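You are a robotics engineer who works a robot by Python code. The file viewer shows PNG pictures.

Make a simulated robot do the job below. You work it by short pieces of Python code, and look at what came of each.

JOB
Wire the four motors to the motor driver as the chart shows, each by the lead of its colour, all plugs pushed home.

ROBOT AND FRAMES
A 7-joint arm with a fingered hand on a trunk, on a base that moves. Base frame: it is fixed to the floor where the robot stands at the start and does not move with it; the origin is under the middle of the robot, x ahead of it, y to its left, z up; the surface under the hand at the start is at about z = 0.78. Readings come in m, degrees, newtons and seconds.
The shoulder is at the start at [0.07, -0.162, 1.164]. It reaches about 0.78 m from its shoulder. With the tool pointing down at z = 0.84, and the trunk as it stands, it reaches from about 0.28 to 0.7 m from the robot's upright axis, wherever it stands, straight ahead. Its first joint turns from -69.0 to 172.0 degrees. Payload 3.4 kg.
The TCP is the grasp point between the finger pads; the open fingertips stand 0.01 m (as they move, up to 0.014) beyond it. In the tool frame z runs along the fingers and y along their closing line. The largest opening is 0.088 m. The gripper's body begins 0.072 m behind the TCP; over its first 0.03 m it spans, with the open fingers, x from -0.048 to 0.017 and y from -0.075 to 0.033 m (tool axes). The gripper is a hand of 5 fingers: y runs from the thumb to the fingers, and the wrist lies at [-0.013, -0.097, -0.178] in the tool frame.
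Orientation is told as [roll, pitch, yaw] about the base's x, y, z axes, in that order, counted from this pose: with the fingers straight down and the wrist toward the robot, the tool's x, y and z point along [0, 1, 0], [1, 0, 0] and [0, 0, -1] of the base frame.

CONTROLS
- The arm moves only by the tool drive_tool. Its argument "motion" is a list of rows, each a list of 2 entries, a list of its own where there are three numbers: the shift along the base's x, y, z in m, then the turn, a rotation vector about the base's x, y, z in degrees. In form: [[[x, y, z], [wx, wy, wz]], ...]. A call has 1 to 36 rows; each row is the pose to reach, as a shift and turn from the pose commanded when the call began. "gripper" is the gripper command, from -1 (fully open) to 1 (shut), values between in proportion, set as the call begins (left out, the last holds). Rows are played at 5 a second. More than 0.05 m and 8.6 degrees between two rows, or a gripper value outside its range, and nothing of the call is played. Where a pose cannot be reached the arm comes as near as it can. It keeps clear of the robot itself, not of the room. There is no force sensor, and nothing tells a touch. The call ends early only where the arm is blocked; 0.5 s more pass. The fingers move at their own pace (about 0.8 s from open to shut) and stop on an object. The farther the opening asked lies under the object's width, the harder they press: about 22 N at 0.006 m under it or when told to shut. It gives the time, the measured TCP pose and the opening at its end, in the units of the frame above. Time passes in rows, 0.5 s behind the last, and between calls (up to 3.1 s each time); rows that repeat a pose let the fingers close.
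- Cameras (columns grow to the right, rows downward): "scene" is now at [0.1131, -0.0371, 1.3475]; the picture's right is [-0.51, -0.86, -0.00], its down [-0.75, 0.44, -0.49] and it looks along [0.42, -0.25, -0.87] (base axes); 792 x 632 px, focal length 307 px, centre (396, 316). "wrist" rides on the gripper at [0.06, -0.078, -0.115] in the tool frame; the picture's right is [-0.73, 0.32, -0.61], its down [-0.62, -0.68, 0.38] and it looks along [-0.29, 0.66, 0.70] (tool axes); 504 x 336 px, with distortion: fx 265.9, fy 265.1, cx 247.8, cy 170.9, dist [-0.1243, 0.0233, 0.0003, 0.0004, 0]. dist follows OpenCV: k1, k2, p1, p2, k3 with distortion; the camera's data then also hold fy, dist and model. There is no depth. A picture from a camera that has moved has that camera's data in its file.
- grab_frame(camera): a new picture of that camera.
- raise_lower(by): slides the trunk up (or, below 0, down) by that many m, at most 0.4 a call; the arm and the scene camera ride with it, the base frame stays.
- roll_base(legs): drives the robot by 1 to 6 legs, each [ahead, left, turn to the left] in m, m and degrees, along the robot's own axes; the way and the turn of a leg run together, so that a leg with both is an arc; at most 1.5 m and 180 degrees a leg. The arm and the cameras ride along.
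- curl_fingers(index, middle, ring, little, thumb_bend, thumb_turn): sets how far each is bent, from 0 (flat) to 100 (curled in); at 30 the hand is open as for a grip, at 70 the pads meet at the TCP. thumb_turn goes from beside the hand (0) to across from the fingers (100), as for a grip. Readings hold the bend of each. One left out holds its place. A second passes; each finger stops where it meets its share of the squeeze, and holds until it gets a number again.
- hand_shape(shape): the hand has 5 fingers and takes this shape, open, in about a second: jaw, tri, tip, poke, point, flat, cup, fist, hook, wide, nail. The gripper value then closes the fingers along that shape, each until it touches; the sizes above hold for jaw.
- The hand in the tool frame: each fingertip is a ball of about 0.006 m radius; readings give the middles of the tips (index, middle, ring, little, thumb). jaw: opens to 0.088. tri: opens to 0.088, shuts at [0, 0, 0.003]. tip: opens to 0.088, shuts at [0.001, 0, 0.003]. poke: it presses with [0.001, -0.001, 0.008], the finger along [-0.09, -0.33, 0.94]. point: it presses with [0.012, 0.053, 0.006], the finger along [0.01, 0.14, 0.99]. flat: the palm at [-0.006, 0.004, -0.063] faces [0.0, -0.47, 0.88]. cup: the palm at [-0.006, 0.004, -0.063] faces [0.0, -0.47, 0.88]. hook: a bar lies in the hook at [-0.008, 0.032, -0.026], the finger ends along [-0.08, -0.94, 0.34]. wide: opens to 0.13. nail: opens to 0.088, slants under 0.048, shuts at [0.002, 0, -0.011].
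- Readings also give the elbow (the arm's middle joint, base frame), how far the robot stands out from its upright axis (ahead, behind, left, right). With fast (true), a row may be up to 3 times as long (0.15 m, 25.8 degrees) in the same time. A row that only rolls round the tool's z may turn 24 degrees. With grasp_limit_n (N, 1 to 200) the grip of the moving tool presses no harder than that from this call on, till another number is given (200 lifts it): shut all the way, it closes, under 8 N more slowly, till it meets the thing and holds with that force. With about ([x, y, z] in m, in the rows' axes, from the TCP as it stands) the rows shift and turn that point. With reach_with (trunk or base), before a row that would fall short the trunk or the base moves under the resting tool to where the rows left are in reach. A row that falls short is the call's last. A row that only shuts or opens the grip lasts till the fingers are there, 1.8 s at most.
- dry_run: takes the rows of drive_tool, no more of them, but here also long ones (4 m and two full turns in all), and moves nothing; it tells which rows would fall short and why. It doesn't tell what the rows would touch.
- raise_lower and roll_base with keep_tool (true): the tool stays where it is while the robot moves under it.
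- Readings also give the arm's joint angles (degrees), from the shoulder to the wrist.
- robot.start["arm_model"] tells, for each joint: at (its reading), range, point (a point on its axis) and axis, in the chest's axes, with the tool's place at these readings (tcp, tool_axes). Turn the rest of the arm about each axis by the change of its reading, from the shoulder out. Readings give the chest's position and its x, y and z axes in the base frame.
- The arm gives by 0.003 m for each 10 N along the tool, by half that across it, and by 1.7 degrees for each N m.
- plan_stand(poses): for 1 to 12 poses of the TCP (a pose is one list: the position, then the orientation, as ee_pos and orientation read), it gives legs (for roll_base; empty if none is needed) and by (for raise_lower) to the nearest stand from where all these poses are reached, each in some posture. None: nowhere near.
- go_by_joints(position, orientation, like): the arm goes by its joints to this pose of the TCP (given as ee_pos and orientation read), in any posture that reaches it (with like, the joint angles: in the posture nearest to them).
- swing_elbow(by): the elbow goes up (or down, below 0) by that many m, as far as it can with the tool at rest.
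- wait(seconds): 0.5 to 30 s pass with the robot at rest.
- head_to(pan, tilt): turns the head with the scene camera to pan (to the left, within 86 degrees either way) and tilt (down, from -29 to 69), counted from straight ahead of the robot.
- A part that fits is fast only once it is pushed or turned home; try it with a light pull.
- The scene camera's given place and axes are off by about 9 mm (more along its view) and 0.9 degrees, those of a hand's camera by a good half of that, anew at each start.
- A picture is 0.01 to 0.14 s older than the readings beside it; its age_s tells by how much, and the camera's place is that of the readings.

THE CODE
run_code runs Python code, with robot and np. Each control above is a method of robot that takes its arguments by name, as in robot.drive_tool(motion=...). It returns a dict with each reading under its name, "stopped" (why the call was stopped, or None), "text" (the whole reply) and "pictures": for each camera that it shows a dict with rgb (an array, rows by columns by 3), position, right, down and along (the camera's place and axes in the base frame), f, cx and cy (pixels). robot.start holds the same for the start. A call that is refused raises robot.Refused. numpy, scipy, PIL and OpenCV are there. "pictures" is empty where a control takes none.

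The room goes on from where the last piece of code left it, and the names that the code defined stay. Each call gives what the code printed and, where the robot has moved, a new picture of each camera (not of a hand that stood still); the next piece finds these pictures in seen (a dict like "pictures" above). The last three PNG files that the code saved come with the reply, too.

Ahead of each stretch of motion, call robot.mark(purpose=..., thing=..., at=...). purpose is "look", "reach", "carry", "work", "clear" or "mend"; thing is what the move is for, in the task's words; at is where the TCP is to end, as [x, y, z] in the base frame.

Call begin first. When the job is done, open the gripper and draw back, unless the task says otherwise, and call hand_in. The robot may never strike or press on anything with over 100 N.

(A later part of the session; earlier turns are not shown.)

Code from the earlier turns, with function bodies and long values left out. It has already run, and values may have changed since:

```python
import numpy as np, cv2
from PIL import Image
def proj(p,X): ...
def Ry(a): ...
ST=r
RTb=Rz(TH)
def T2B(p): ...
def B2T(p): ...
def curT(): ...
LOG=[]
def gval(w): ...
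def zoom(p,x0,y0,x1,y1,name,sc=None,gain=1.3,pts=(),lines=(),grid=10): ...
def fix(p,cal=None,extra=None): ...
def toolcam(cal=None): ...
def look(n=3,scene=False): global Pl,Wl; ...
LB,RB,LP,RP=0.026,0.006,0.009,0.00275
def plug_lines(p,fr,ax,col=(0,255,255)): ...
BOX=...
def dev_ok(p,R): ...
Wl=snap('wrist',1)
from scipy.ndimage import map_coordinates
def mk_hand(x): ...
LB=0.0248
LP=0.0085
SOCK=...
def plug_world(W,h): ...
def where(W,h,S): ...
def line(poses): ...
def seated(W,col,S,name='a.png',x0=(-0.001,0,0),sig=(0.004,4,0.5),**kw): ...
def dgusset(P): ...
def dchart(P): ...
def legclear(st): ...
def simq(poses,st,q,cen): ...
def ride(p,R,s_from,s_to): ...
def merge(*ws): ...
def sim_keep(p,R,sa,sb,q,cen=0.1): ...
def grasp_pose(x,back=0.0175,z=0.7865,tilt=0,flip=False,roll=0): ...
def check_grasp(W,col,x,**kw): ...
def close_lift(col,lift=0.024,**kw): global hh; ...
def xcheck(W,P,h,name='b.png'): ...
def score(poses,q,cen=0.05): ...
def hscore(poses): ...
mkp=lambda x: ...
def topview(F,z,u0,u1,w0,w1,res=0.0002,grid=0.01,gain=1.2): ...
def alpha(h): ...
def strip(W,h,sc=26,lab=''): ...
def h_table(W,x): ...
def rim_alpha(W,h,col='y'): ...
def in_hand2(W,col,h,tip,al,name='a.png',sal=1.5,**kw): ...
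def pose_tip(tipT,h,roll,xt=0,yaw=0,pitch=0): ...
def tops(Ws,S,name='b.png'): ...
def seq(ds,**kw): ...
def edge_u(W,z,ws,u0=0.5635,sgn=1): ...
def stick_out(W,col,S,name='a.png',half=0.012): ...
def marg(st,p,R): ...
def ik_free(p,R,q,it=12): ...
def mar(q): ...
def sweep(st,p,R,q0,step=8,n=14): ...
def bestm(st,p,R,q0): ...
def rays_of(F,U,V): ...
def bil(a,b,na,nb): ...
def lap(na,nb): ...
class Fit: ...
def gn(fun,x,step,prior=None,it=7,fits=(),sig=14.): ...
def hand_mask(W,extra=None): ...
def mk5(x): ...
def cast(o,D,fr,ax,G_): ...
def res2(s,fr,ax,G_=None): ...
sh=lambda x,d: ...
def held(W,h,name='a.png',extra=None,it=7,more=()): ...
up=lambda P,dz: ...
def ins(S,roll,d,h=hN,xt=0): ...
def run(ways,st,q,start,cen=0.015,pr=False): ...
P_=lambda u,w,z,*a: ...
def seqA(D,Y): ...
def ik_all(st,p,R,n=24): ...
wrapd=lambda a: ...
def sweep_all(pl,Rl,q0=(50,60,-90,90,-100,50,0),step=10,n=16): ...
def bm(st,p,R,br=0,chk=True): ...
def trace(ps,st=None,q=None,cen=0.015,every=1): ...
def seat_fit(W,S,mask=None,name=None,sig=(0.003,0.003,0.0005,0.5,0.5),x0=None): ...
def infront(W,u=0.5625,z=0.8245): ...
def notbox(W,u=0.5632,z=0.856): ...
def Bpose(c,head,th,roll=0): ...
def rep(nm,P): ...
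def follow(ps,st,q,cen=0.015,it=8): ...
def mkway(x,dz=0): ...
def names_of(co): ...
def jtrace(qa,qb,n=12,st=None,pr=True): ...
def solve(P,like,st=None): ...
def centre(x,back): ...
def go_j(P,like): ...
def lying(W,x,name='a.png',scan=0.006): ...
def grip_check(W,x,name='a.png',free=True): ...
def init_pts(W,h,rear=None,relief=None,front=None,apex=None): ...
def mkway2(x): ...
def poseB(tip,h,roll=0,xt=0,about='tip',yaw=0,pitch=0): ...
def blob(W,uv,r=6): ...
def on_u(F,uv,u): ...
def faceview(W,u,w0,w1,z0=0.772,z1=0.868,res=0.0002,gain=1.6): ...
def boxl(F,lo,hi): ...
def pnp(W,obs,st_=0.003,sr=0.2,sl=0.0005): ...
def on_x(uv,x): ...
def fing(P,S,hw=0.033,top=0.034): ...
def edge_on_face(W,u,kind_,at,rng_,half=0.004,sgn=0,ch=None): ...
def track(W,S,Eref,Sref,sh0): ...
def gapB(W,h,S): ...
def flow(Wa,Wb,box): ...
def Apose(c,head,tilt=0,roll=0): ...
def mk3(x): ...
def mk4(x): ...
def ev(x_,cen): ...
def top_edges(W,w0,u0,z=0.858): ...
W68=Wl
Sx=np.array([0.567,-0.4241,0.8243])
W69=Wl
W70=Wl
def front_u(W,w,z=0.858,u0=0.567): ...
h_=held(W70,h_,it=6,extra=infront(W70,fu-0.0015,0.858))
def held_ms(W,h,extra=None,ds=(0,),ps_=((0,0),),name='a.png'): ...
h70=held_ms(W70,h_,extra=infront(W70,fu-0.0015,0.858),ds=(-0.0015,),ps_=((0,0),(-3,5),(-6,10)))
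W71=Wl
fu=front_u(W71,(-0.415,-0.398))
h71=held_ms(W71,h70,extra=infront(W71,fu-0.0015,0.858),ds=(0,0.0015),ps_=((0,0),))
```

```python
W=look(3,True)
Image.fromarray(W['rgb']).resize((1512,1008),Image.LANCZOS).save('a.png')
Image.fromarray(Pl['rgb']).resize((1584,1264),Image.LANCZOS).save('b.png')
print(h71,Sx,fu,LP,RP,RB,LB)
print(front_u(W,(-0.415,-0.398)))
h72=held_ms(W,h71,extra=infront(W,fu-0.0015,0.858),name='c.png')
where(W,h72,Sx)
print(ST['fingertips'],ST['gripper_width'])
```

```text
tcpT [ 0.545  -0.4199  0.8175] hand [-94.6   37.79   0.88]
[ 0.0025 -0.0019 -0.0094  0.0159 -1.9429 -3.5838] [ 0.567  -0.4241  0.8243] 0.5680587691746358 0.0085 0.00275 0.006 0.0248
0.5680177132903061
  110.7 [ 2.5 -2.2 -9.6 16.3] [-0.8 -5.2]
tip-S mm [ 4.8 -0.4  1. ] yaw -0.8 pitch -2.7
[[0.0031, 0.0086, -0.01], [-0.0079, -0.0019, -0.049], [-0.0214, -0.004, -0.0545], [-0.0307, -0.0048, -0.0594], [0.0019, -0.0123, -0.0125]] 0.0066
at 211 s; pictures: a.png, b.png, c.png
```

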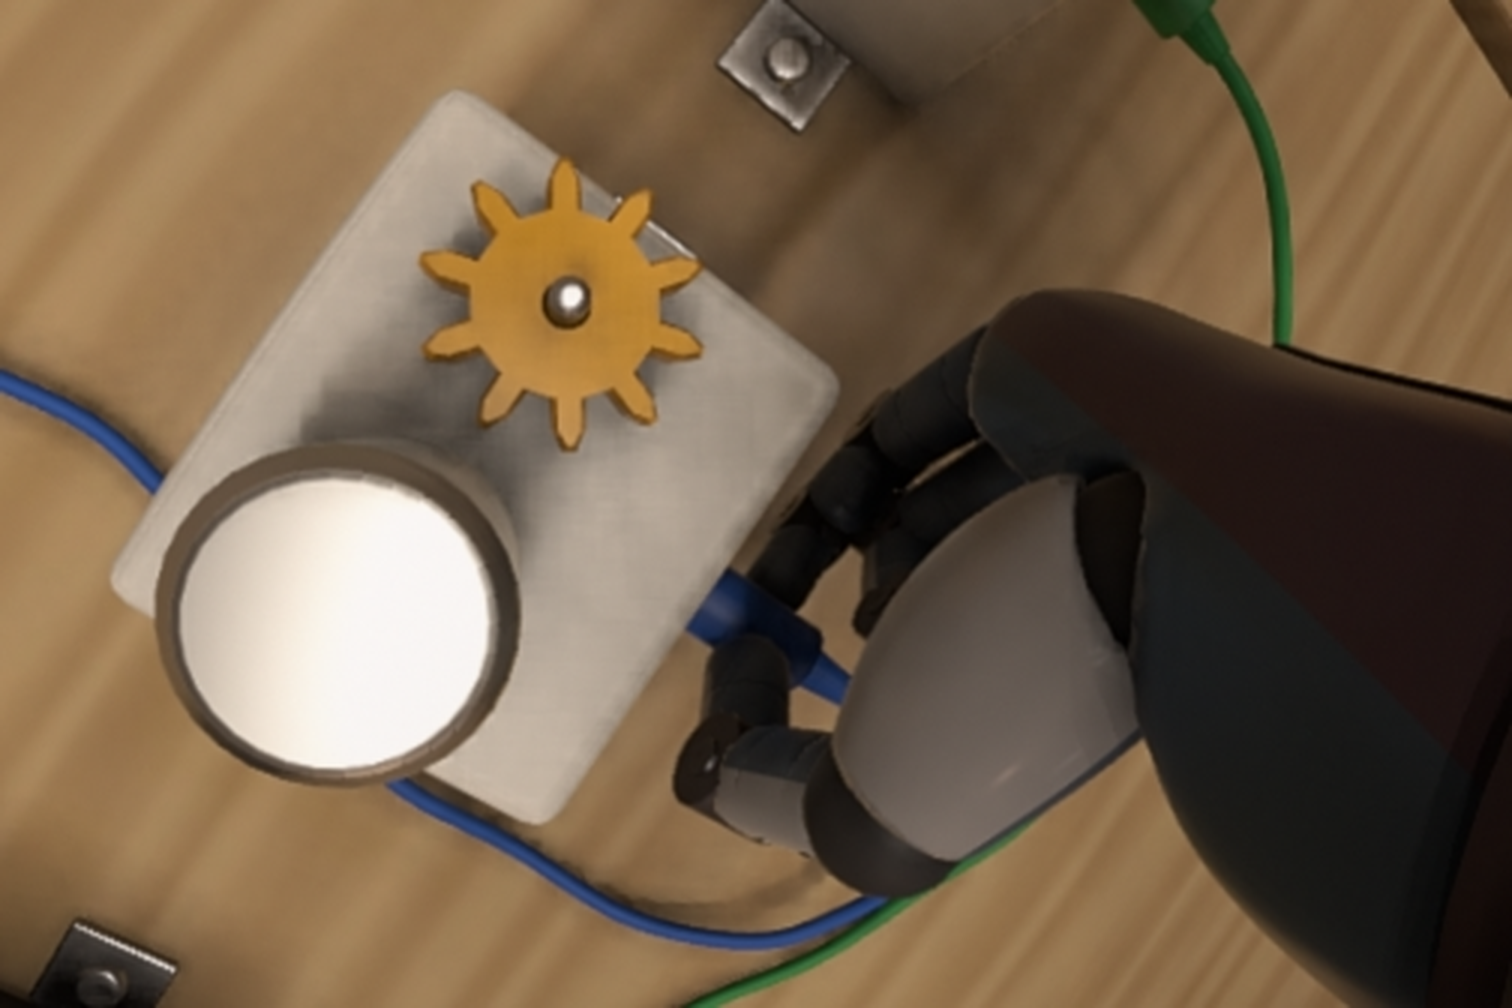

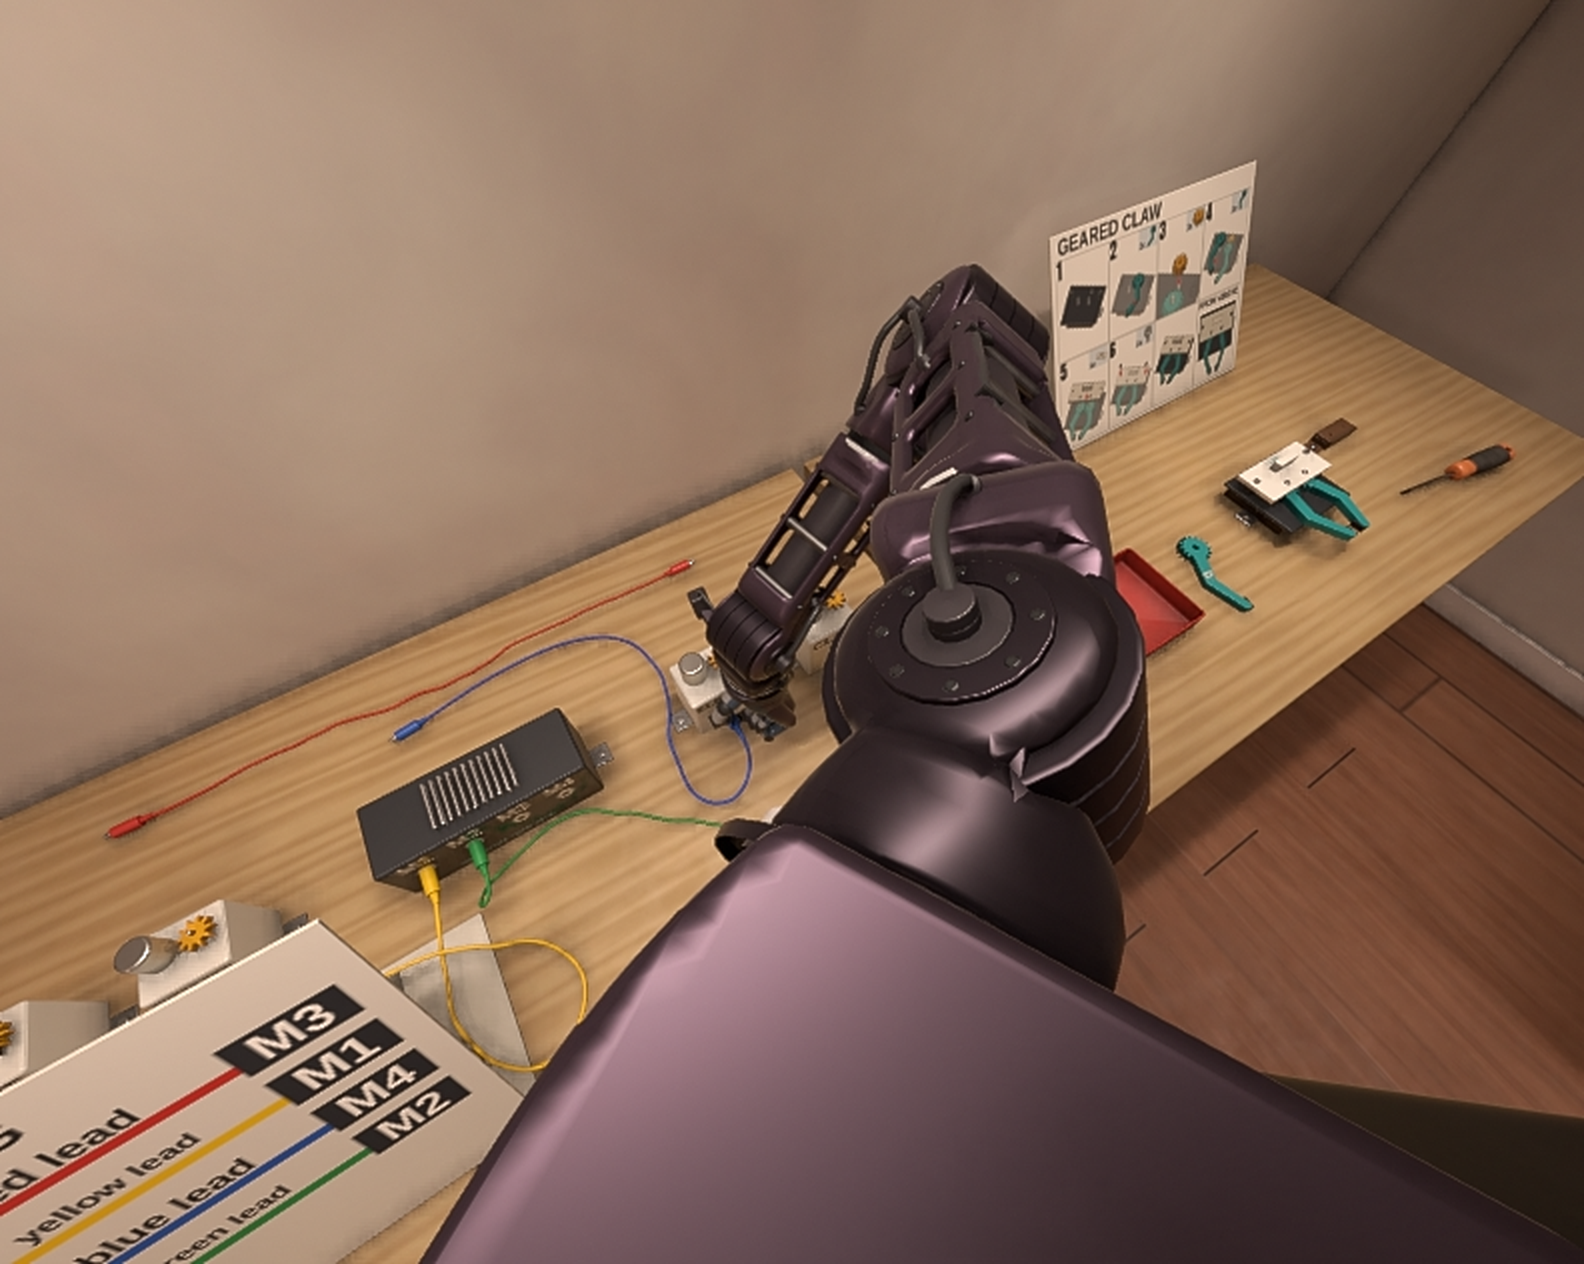

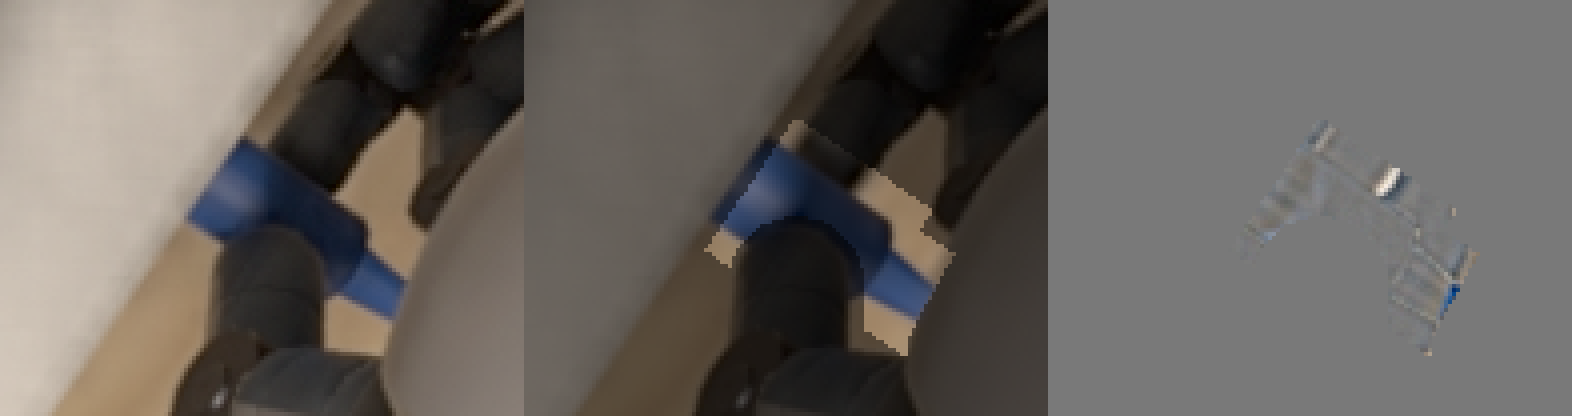

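```python
print(len(LOG))
for i in range(len(LOG)-45,len(LOG)):
    c,p=LOG[i];st=p.get('st',{})
    print(i,c,st.get('time_s'),B2T(np.array(st['ee_pos'])).round(4) if 'ee_pos' in st else None,st.get('gripper_width'))
print(SOCK)
print(BOX)
```

```text
99
54 wrist 102.6 [0.766  0.0986 0.7982] 0.0074
55 wrist 107.3 [ 0.8019 -0.1385  0.9158] 0.0061
56 scene 107.3 [ 0.8019 -0.1385  0.9158] 0.0061
57 wrist 111.6 [ 0.4972 -0.1312  0.8221] 0.0061
58 scene 111.6 [ 0.4972 -0.1312  0.8221] 0.0061
59 wrist 118.8 [ 0.525  -0.1341  0.8158] 0.0061
60 scene 118.8 [ 0.525  -0.1341  0.8158] 0.0061
61 wrist 121.7 [ 0.5324 -0.1319  0.8163] 0.0061
62 wrist 130.9 [ 0.5322 -0.1321  0.8163] 0.0056
63 scene 130.9 [ 0.5322 -0.1321  0.8163] 0.0056
64 wrist 130.9 [ 0.5322 -0.1321  0.8163] 0.0056
65 wrist 140.9 [ 0.5351 -0.1336  0.8167] 0.0056
66 wrist 144.9 [ 0.5434 -0.1328  0.8167] 0.0057
67 wrist 145.8 [ 0.5473 -0.1323  0.8181] 0.005
68 wrist 147.9 [ 0.5321 -0.2024  0.9156] 0.0267
69 scene 147.9 [ 0.5321 -0.2024  0.9156] 0.0267
70 wrist 151.1 [ 0.7496 -0.5378  0.8326] 0.0265
71 scene 151.1 [ 0.7496 -0.5378  0.8326] 0.0265
72 wrist 152.7 [ 0.7528 -0.5393  0.7797] 0.0246
73 scene 152.7 [ 0.7528 -0.5393  0.7797] 0.0246
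74 wrist 155.5 [ 0.751  -0.5415  0.8009] 0.007
75 wrist 160.6 [ 0.5149 -0.5984  0.8646] 0.0058
76 scene 160.6 [ 0.5149 -0.5984  0.8646] 0.0058
77 wrist 162.2 [ 0.5426 -0.5668  0.8189] 0.0059
78 wrist 162.9 [ 0.5492 -0.5678  0.8181] 0.0059
79 wrist 164.0 [ 0.5525 -0.5669  0.8164] 0.006
80 wrist 165.4 [ 0.5594 -0.5665  0.8189] 0.0061
81 wrist 166.2 [ 0.5617 -0.5656  0.8187] 0.0066
82 wrist 167.1 [ 0.562  -0.5667  0.8184] 0.0064
83 wrist 167.9 [ 0.5665 -0.5655  0.8191] 0.0067
84 wrist 173.2 [ 0.6695 -0.3727  0.8249] 0.027
85 scene 173.2 [ 0.6695 -0.3727  0.8249] 0.027
86 wrist 174.7 [ 0.6609 -0.3757  0.7762] 0.0229
87 wrist 176.6 [ 0.6665 -0.377   0.7979] 0.0084
88 wrist 180.3 [ 0.8126 -0.7241  0.9067] 0.0068
89 scene 180.3 [ 0.8126 -0.7241  0.9067] 0.0068
90 wrist 184.9 [ 0.4969 -0.4166  0.8233] 0.0068
91 scene 184.9 [ 0.4969 -0.4166  0.8233] 0.0068
92 wrist 188.3 [ 0.5281 -0.4193  0.8148] 0.0063
93 wrist 194.0 [ 0.5406 -0.4191  0.814 ] 0.0059
94 scene 194.0 [ 0.5406 -0.4191  0.814 ] 0.0059
95 wrist 203.5 [ 0.5451 -0.4173  0.8179] 0.0066
96 wrist 205.3 [ 0.5449 -0.418   0.8181] 0.0066
97 wrist 205.3 [ 0.5449 -0.418   0.8181] 0.0066
98 scene 205.3 [ 0.5449 -0.418   0.8181] 0.0066
{'M1': [np.float64(0.5638278805855521), np.float64(-0.09205278415609507), np.float64(0.8242890634959533)], 'M2': [np.float64(0.5638278805855521), np.float64(-0.14038501932727326), np.float64(0.8244716488733488)], 'M3': [np.float64(0.563790431786132), np.float64(-0.18838246570239603), np.float64(0.8246117952524344)], 'M4': [np.float64(0.5638304121554204), np.float64(-0.23614613193151163), np.float64(0.8247281043064815)], 'ELBOW': [np.float64(0.5639564016407852), np.float64(-0.4234092283232382), np.float64(0.8249071548448288)], 'CLAW': [np.float64(0.5650196022656808), np.float64(-0.57367161204186), np.float64(0.8244010150709173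)], 'SH': [0.564, 0.099, 0.8247], 'BA': [0.5665, 0.247, 0.823]}
{'drv': ([0.564, -0.268, 0.78], [0.642, -0.06, 0.857]), 'elb': ([0.564, -0.457, 0.78], [0.621, -0.39, 0.859]), 'claw': ([0.564, -0.611, 0.78], [0.626, -0.544, 0.86]), 'sh': ([0.564, 0.0595, 0.78], [0.626, 0.1275, 0.86]), 'base': ([0.564, 0.211, 0.78], [0.626, 0.279, 0.86]), 'elbt': ([0.582, -0.457, 0.85], [0.61, -0.388, 0.89]), 'clawt': ([0.584, -0.609, 0.85], [0.61, -0.55, 0.89]), 'sht': ([0.584, 0.0615, 0.85], [0.61, 0.1235, 0.89]), 'baset': ([0.584, 0.213, 0.85], [0.61, 0.275, 0.89]), 'pM1': ([0.524, -0.098, 0.818], [0.564, -0.086, 0.831]), 'pSH': ([0.524, 0.089, 0.818], [0.564, 0.101, 0.831]), 'pM2': ([0.526, -0.1465, 0.818], [0.564, -0.134, 0.831]), 'pCL': ([0.526, -0.58, 0.818], [0.564, -0.568, 0.831]), 'fins': ([0.574, -0.21, 0.85], [0.634, -0.112, 0.868])}
at 211 s; pictures: none, as the robot has not moved
```

```python
def crop(p,c,hw=60,s=5,g=1.5):
    x,y=c;im=p['rgb'][max(0,y-hw):y+hw,max(0,x-hw):x+hw];im=(255*(im/255.)**(1/g)).astype(np.uint8)
    return np.array(Image.fromarray(im).resize((im.shape[1]*s,im.shape[0]*s),Image.BICUBIC))
a=np.hstack([crop(LOG[i][1],(230,190),70,4) for i in (90,92,93)]);b=np.hstack([crop(LOG[i][1],(230,190),70,4) for i in (95,96,97)])
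Image.fromarray(np.vstack([a,b])).save('a.png')
Image.fromarray(faceview(LOG[90][1],0.567,-0.47,-0.38,res=0.0001)).save('b.png')
Image.fromarray(np.vstack([np.hstack([crop(LOG[i][1],(250,200),70,4) for i in (77,78,79)]),np.hstack([crop(LOG[i][1],(250,200),70,4) for i in (80,82,83)])])).save('c.png')
```

```text
at 211 s; pictures: a.png, b.png, c.png
```

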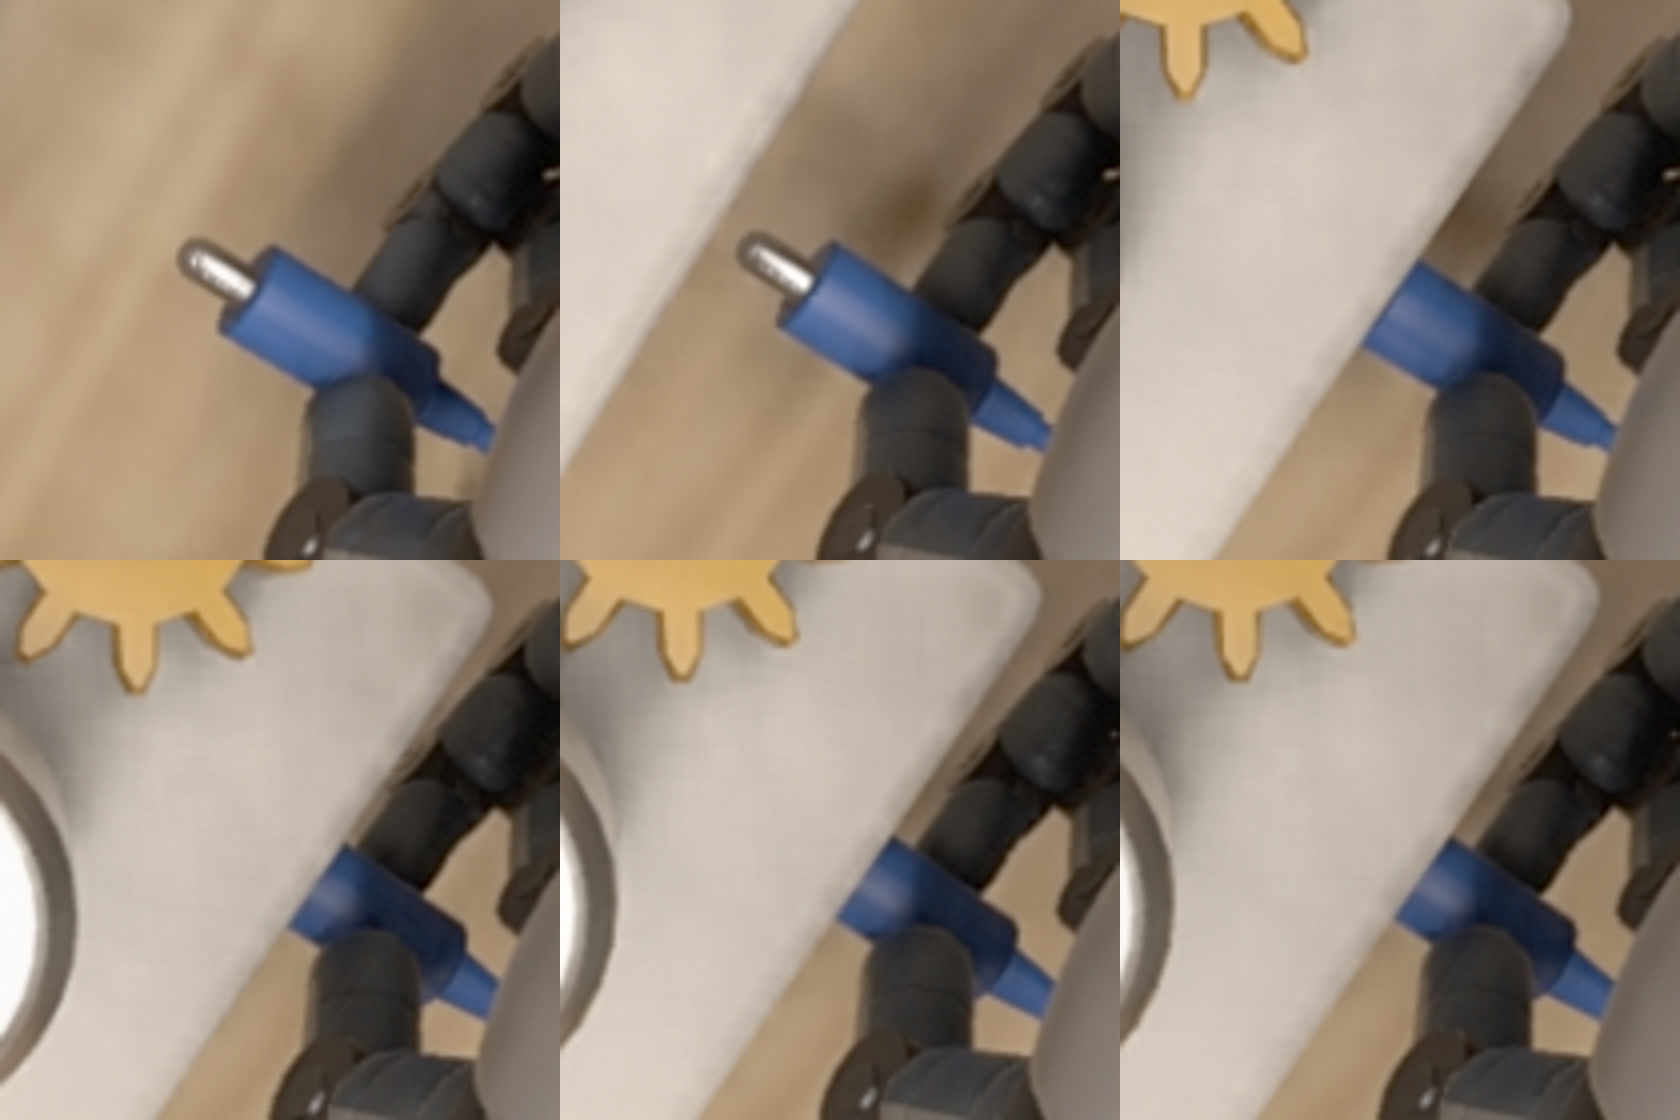

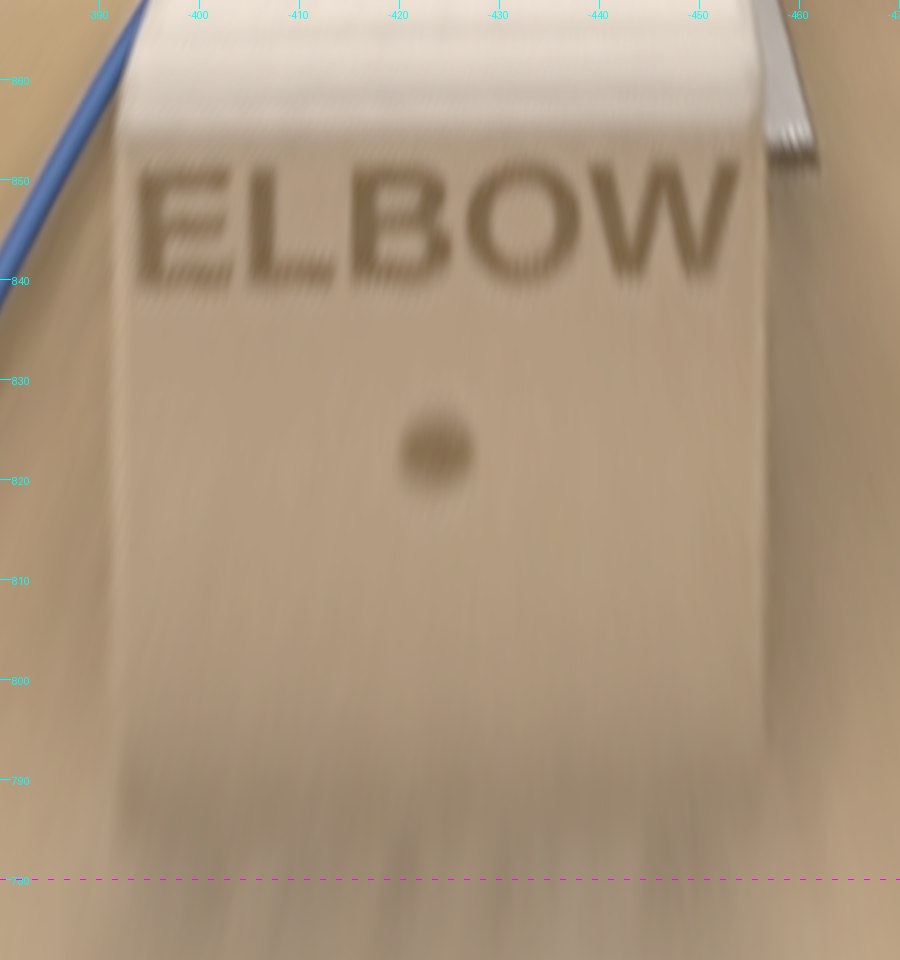

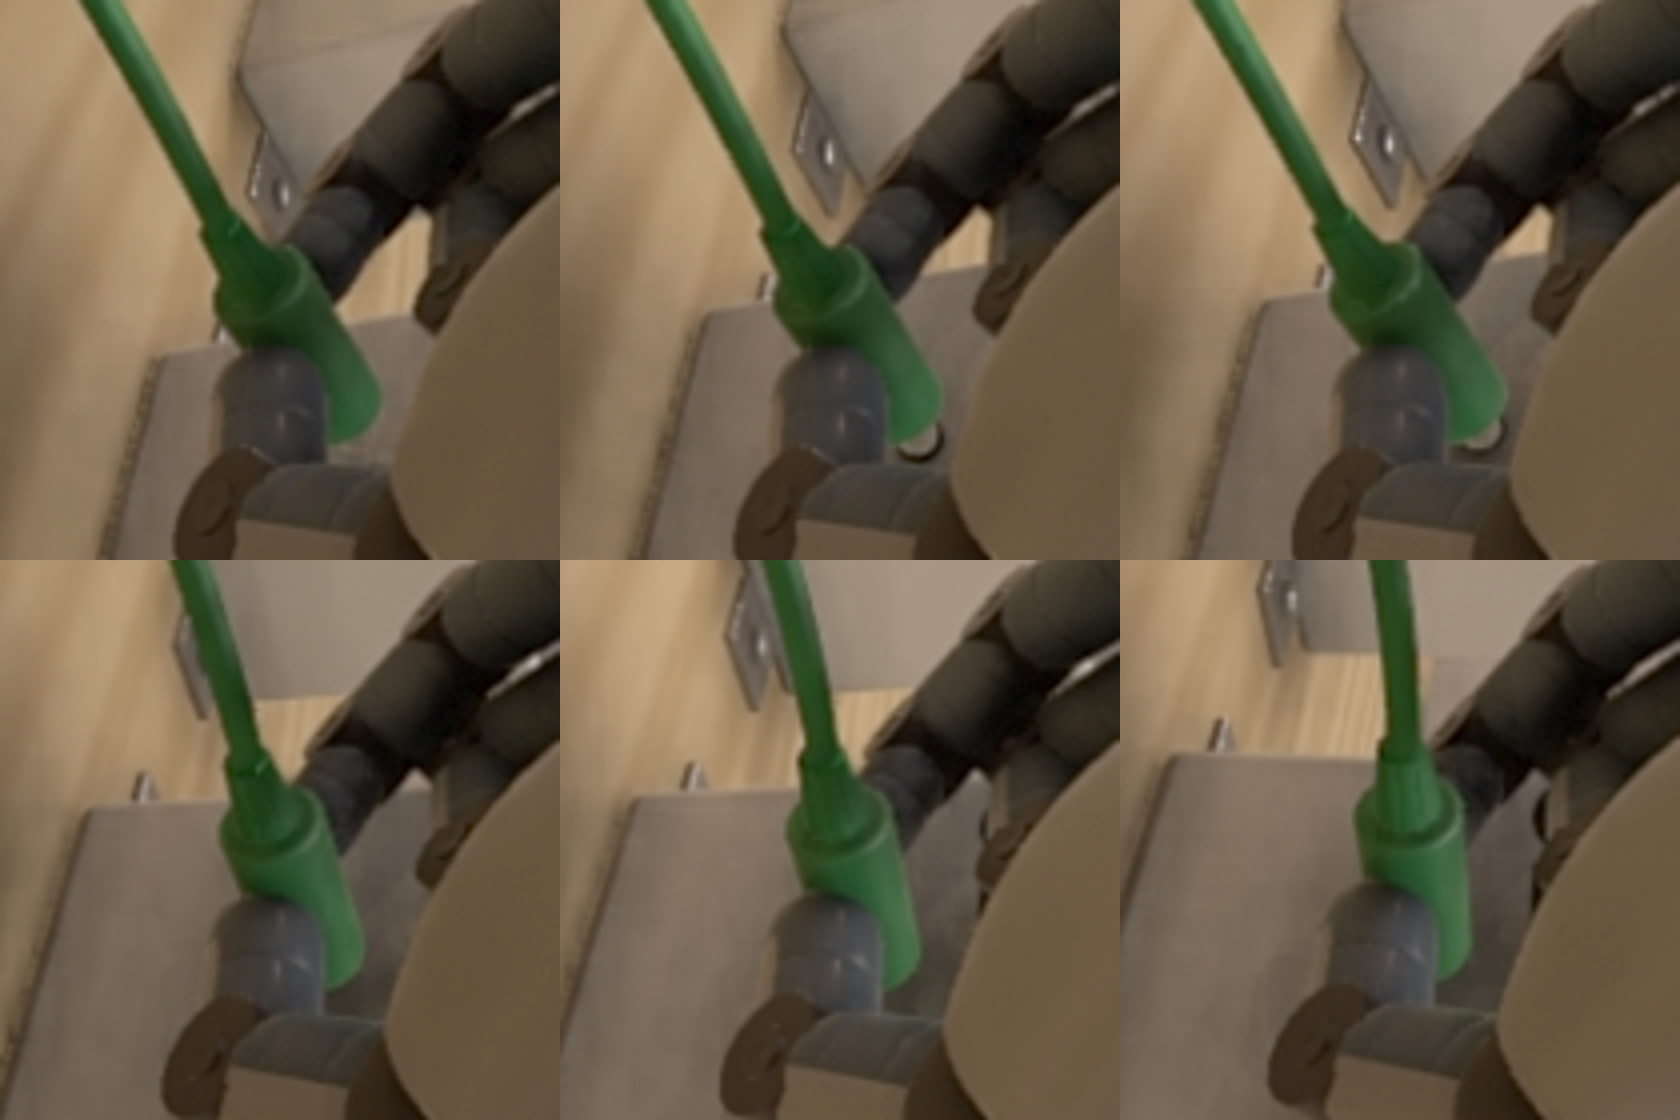

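```python
for k in ('elb','claw','sh','base'):BOX[k][0][0]=0.567
p,R=curT()
for xt in (0,5,10):
    for du in (0,0.005,0.008):
        pin=p+R@np.array(h72[:3]);R2=R@Ry(xt);p2=pin+[du,0,0]-R2@np.array(h72[:3])
        print(xt,du,dev_ok(p2,R2))
print(B2T(fix(W)['position']))
```

```text
0 0 {'chart': 0.302, 'table': 0.024, 'wall': 0.278, 'dev': 0.011}
0 0.005 {'chart': 0.302, 'table': 0.024, 'wall': 0.273, 'dev': 0.006}
0 0.008 {'chart': 0.303, 'table': 0.024, 'wall': 0.27, 'dev': 0.003}
5 0 {'chart': 0.297, 'table': 0.024, 'wall': 0.288, 'dev': 0.012}
5 0.005 {'chart': 0.298, 'table': 0.024, 'wall': 0.283, 'dev': 0.007}
5 0.008 {'chart': 0.298, 'table': 0.024, 'wall': 0.28, 'dev': 0.004}
10 0 {'chart': 0.293, 'table': 0.024, 'wall': 0.298, 'dev': 0.012}
10 0.005 {'chart': 0.293, 'table': 0.024, 'wall': 0.293, 'dev': 0.007}
10 0.008 {'chart': 0.294, 'table': 0.024, 'wall': 0.29, 'dev': 0.004}
[ 0.5983 -0.4318  0.9506]
at 211 s; pictures: none, as the robot has not moved
```

```python
robot.mark(purpose="work",thing="blue lead's plug into the ELBOW motor",at=list(map(float,T2B(p+[0.005,0,-0.001]))))
r=seq([(0,0,-1),(3,0,-1.2),(4.5,0.7,-1.8),(6,0,-1),(7,-0.7,-1.6),(8,0,-2),(8.5,0,-1.2)],gripper=1.0,grasp_limit_n=18)
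W=look(3)
print(front_u(W,(-0.415,-0.398)))
h73=held_ms(W,h72,extra=infront(W,fu-0.0015,0.858),ds=(0,-0.002),name='c.png')
where(W,h73,Sx);print(ST['fingertips'],ST['gripper_width'])
Image.fromarray(np.hstack([crop(LOG[-2][1],(230,190),70,5),crop(W,(230,190),70,5)])).save('a.png')
```

```text
t 212.7 stop None T [ 0.5492 -0.4194  0.8164] ori [1.1, 37.7, -86.6] w 0.0067 q [63.4, 72.3, -122.4, 121.4, -137.7, 49.4, 15.4] elbT [ 0.547 -0.632  1.202] base [0.2121, -0.3075, 38.1] chest 1.267
tcpT [ 0.5504 -0.4204  0.817 ] hand [-94.6   37.77   0.83]
0.5685628359345593
  79.7 [  2.7  -2.9 -10.1  15.2] [-2.6 -4.2]
  79.7 [  2.7  -2.8 -10.   15.2] [-2.1 -5.2]
tip-S mm [ 9.3 -0.4  2.1] yaw 0.0 pitch -0.9
[[0.0035, 0.0072, -0.0112], [-0.0079, -0.0019, -0.049], [-0.0214, -0.004, -0.0545], [-0.0307, -0.0048, -0.0594], [0.0019, -0.0123, -0.0125]] 0.0067
at 214 s; pictures: scene, wrist, c.png, a.png
```

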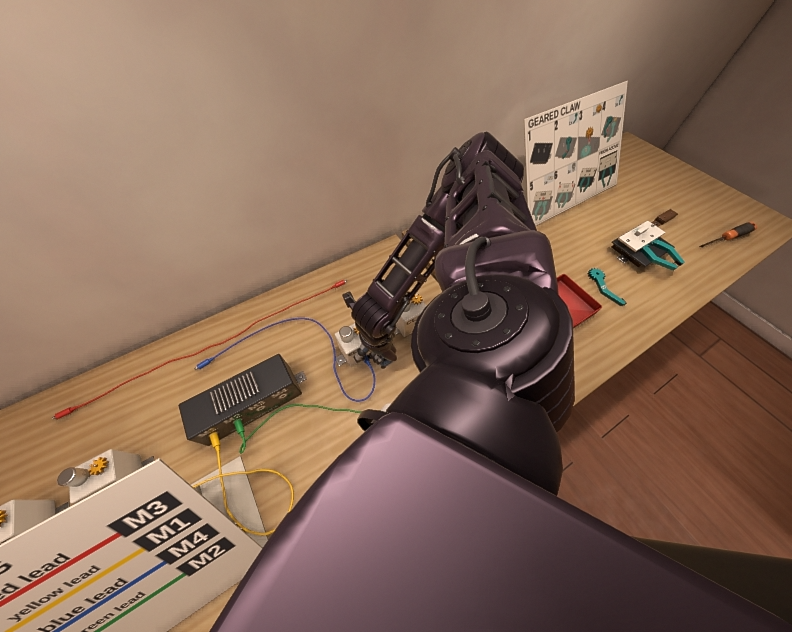

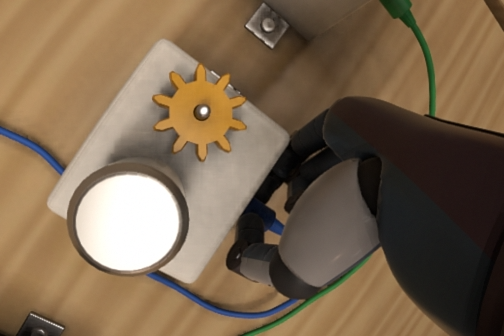

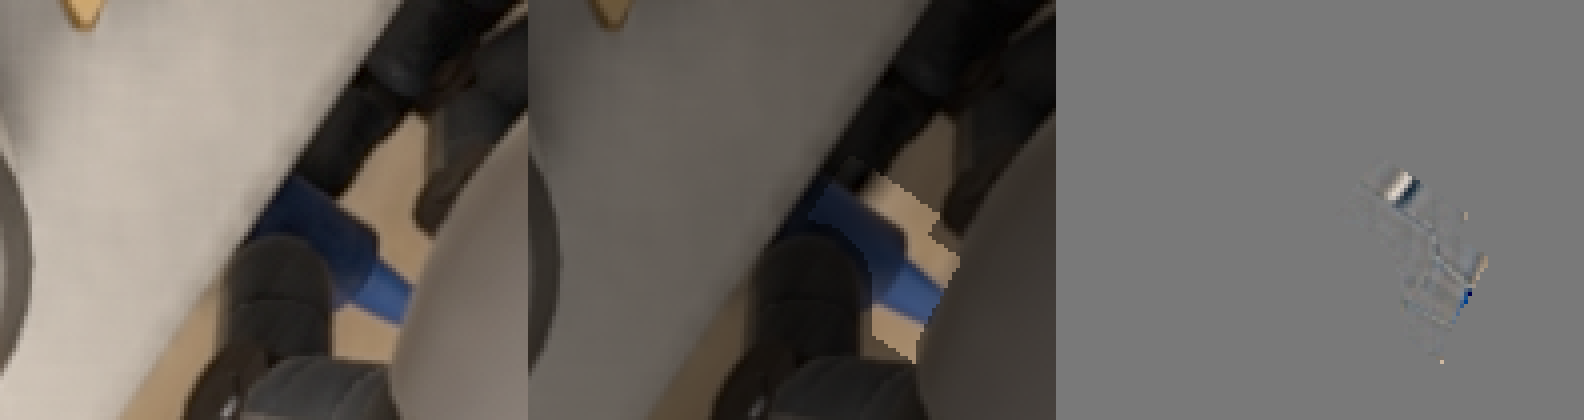

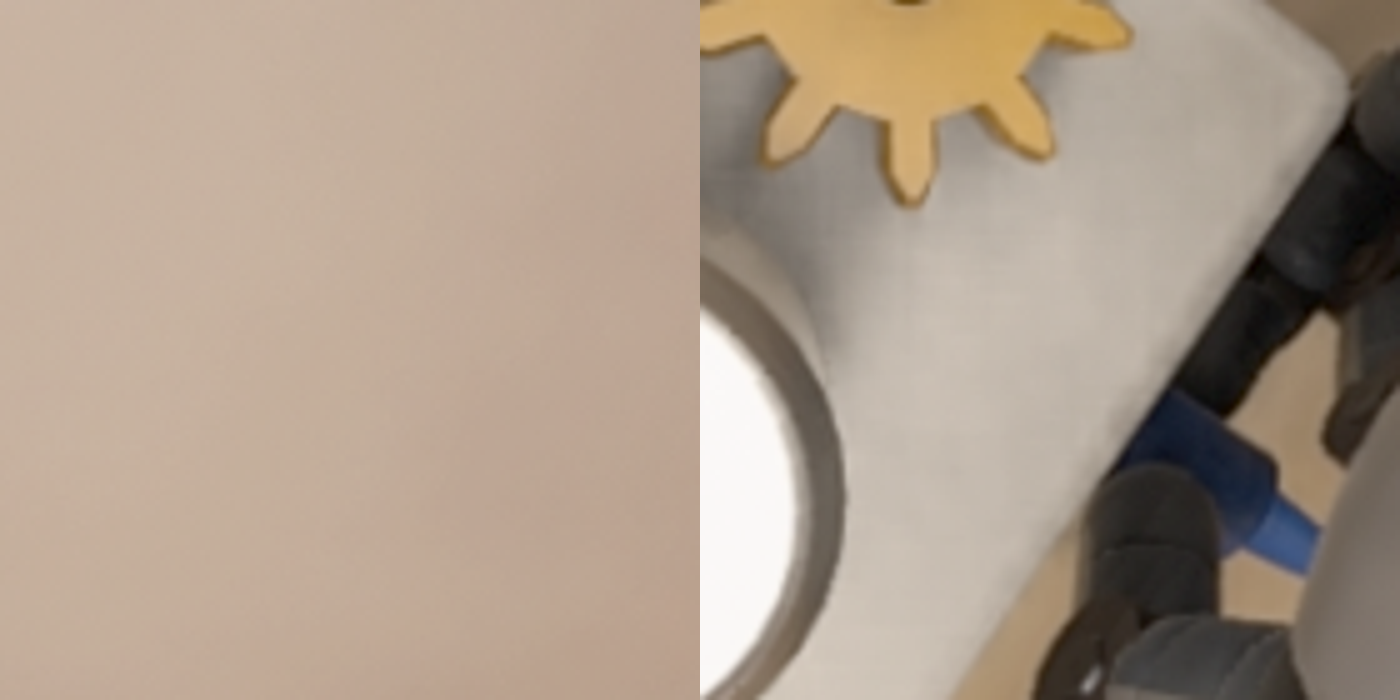

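```python
r=seq([(1.5,0,0),(2.5,0,0)])
W=look(3)
f2=front_u(W,(-0.415,-0.398));print(f2)
h74=held_ms(W,h73,extra=infront(W,fu-0.0015,0.858),ds=(0,),name='c.png')
tip,ax=where(W,h74,Sx);print('tip-face',(tip[0]-f2)*1000,ST['fingertips'],ST['gripper_width'])
Image.fromarray(np.hstack([crop(LOG[-2][1],(230,190),70,5),crop(W,(230,190),70,5)])).save('a.png')
```

```text
t 217.7 stop None T [ 0.5505 -0.4194  0.8159] ori [1.0, 37.7, -86.7] w 0.0061 q [63.5, 72.3, -122.4, 121.2, -137.3, 49.3, 15.0] elbT [ 0.547 -0.632  1.202] base [0.2121, -0.3075, 38.1] chest 1.2671
tcpT [ 0.5497 -0.4201  0.8165] hand [-94.69  37.67   0.69]
0.5674574934473983
  53.8 [  2.6  -3.1 -10.2  14.7] [-3.5 -4.1]
tip-S mm [8.1 0.2 2. ] yaw 0.6 pitch -0.4
tip-face 7.6215346252260785 [[0.004, 0.0069, -0.0102], [-0.0079, -0.0019, -0.049], [-0.0214, -0.004, -0.0545], [-0.0307, -0.0048, -0.0594], [0.0013, -0.0123, -0.0121]] 0.0061
at 219 s; pictures: scene, wrist, c.png, a.png
```

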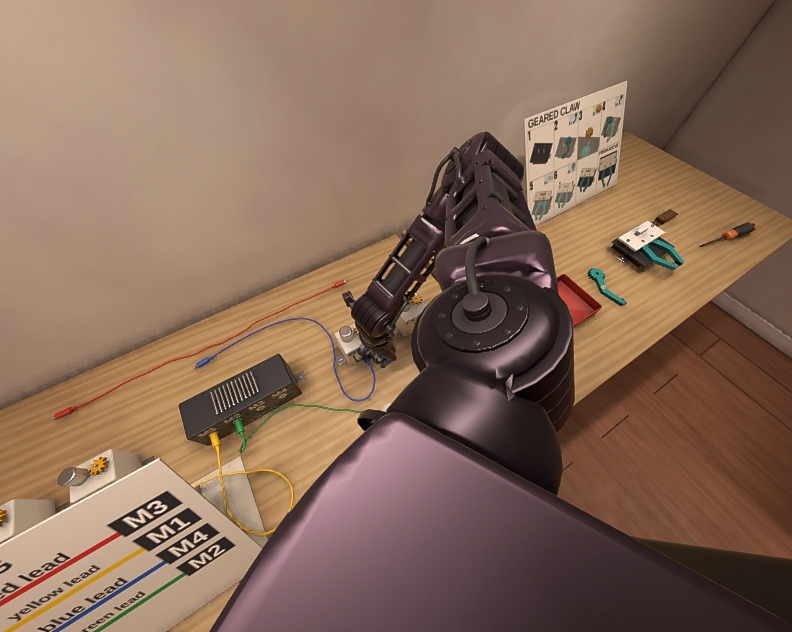

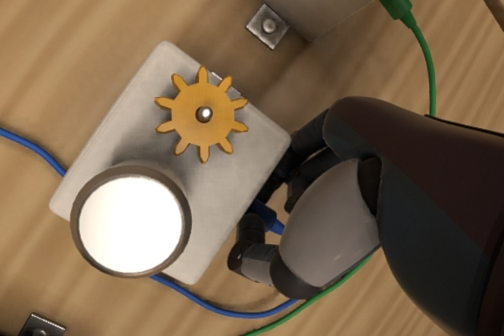

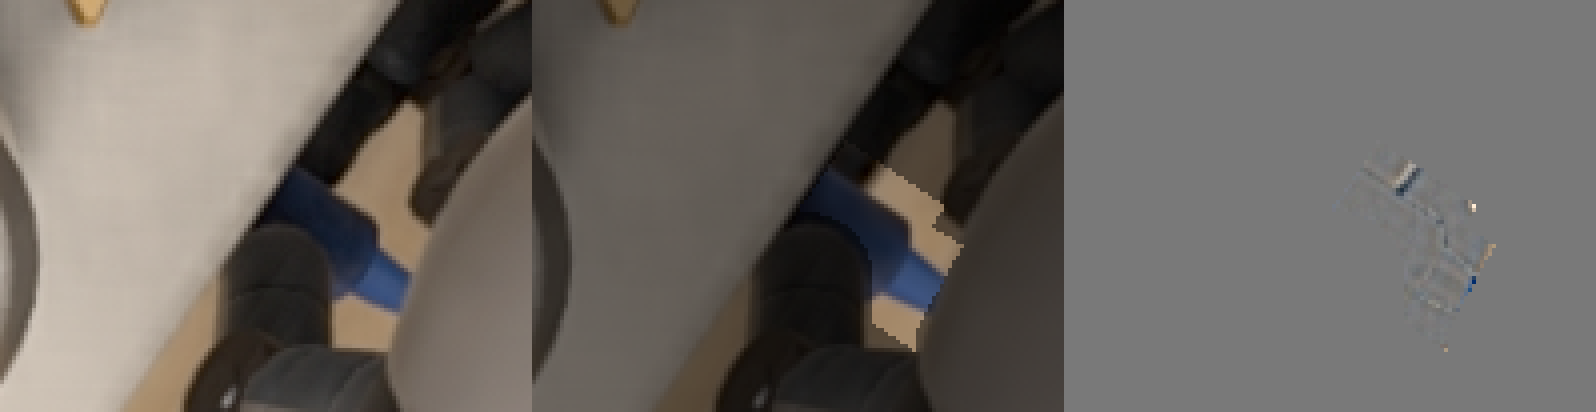

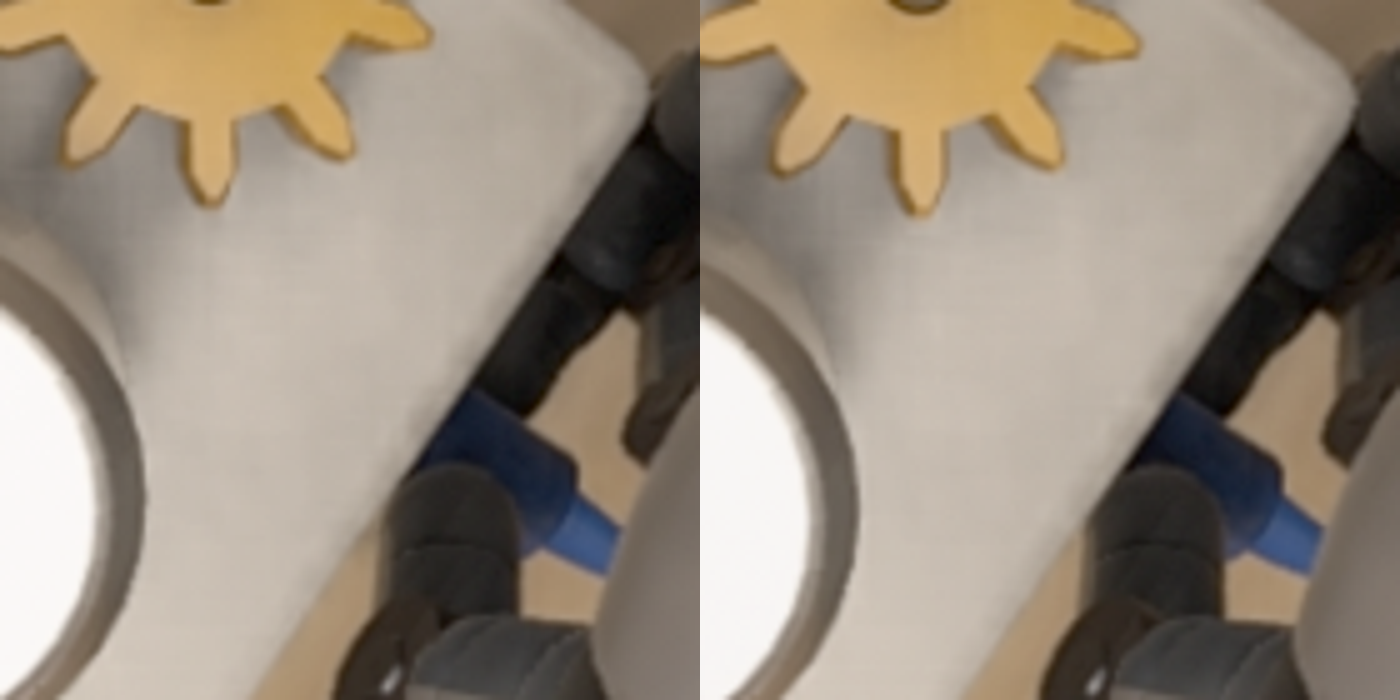

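```python
p,R=curT();zb=-R[:,2]*1000
e=np.array([-44.,0,0])+zb*0.028
robot.mark(purpose="clear",thing="blue lead's plug in the ELBOW motor",at=list(map(float,T2B(p+e/1000))))
r=seq([(-3,0,0),(-5,0,0),(-6,0,0),tuple(np.array([-14,0,0])+zb*0.004),tuple(np.array([-30,0,0])+zb*0.016),tuple(np.array([-41,0,0])+zb*0.025),tuple(e)],gripper=gval(0.026))
W=look(3,True)
print(B2T(fix(W)['position']))
Image.fromarray(W['rgb']).resize((1512,1008),Image.LANCZOS).save('a.png')
Image.fromarray(ride(W,np.array([0.567,-0.424,0.8245]))).save('b.png') if 'ride' in globals() and False else None
```

```text
t 221.4 stop None T [ 0.5114 -0.4371  0.8371] ori [1.0, 37.7, -86.7] w 0.0268 q [60.3, 78.6, -122.4, 131.4, -145.4, 53.4, 19.6] elbT [ 0.522 -0.662  1.212] base [0.2121, -0.3075, 38.1] chest 1.2671
tcpT [ 0.5116 -0.438   0.8367] hand [-94.63  37.85   0.83]
[ 0.565  -0.45    0.9697]
at 223 s; pictures: scene, wrist, a.png
```

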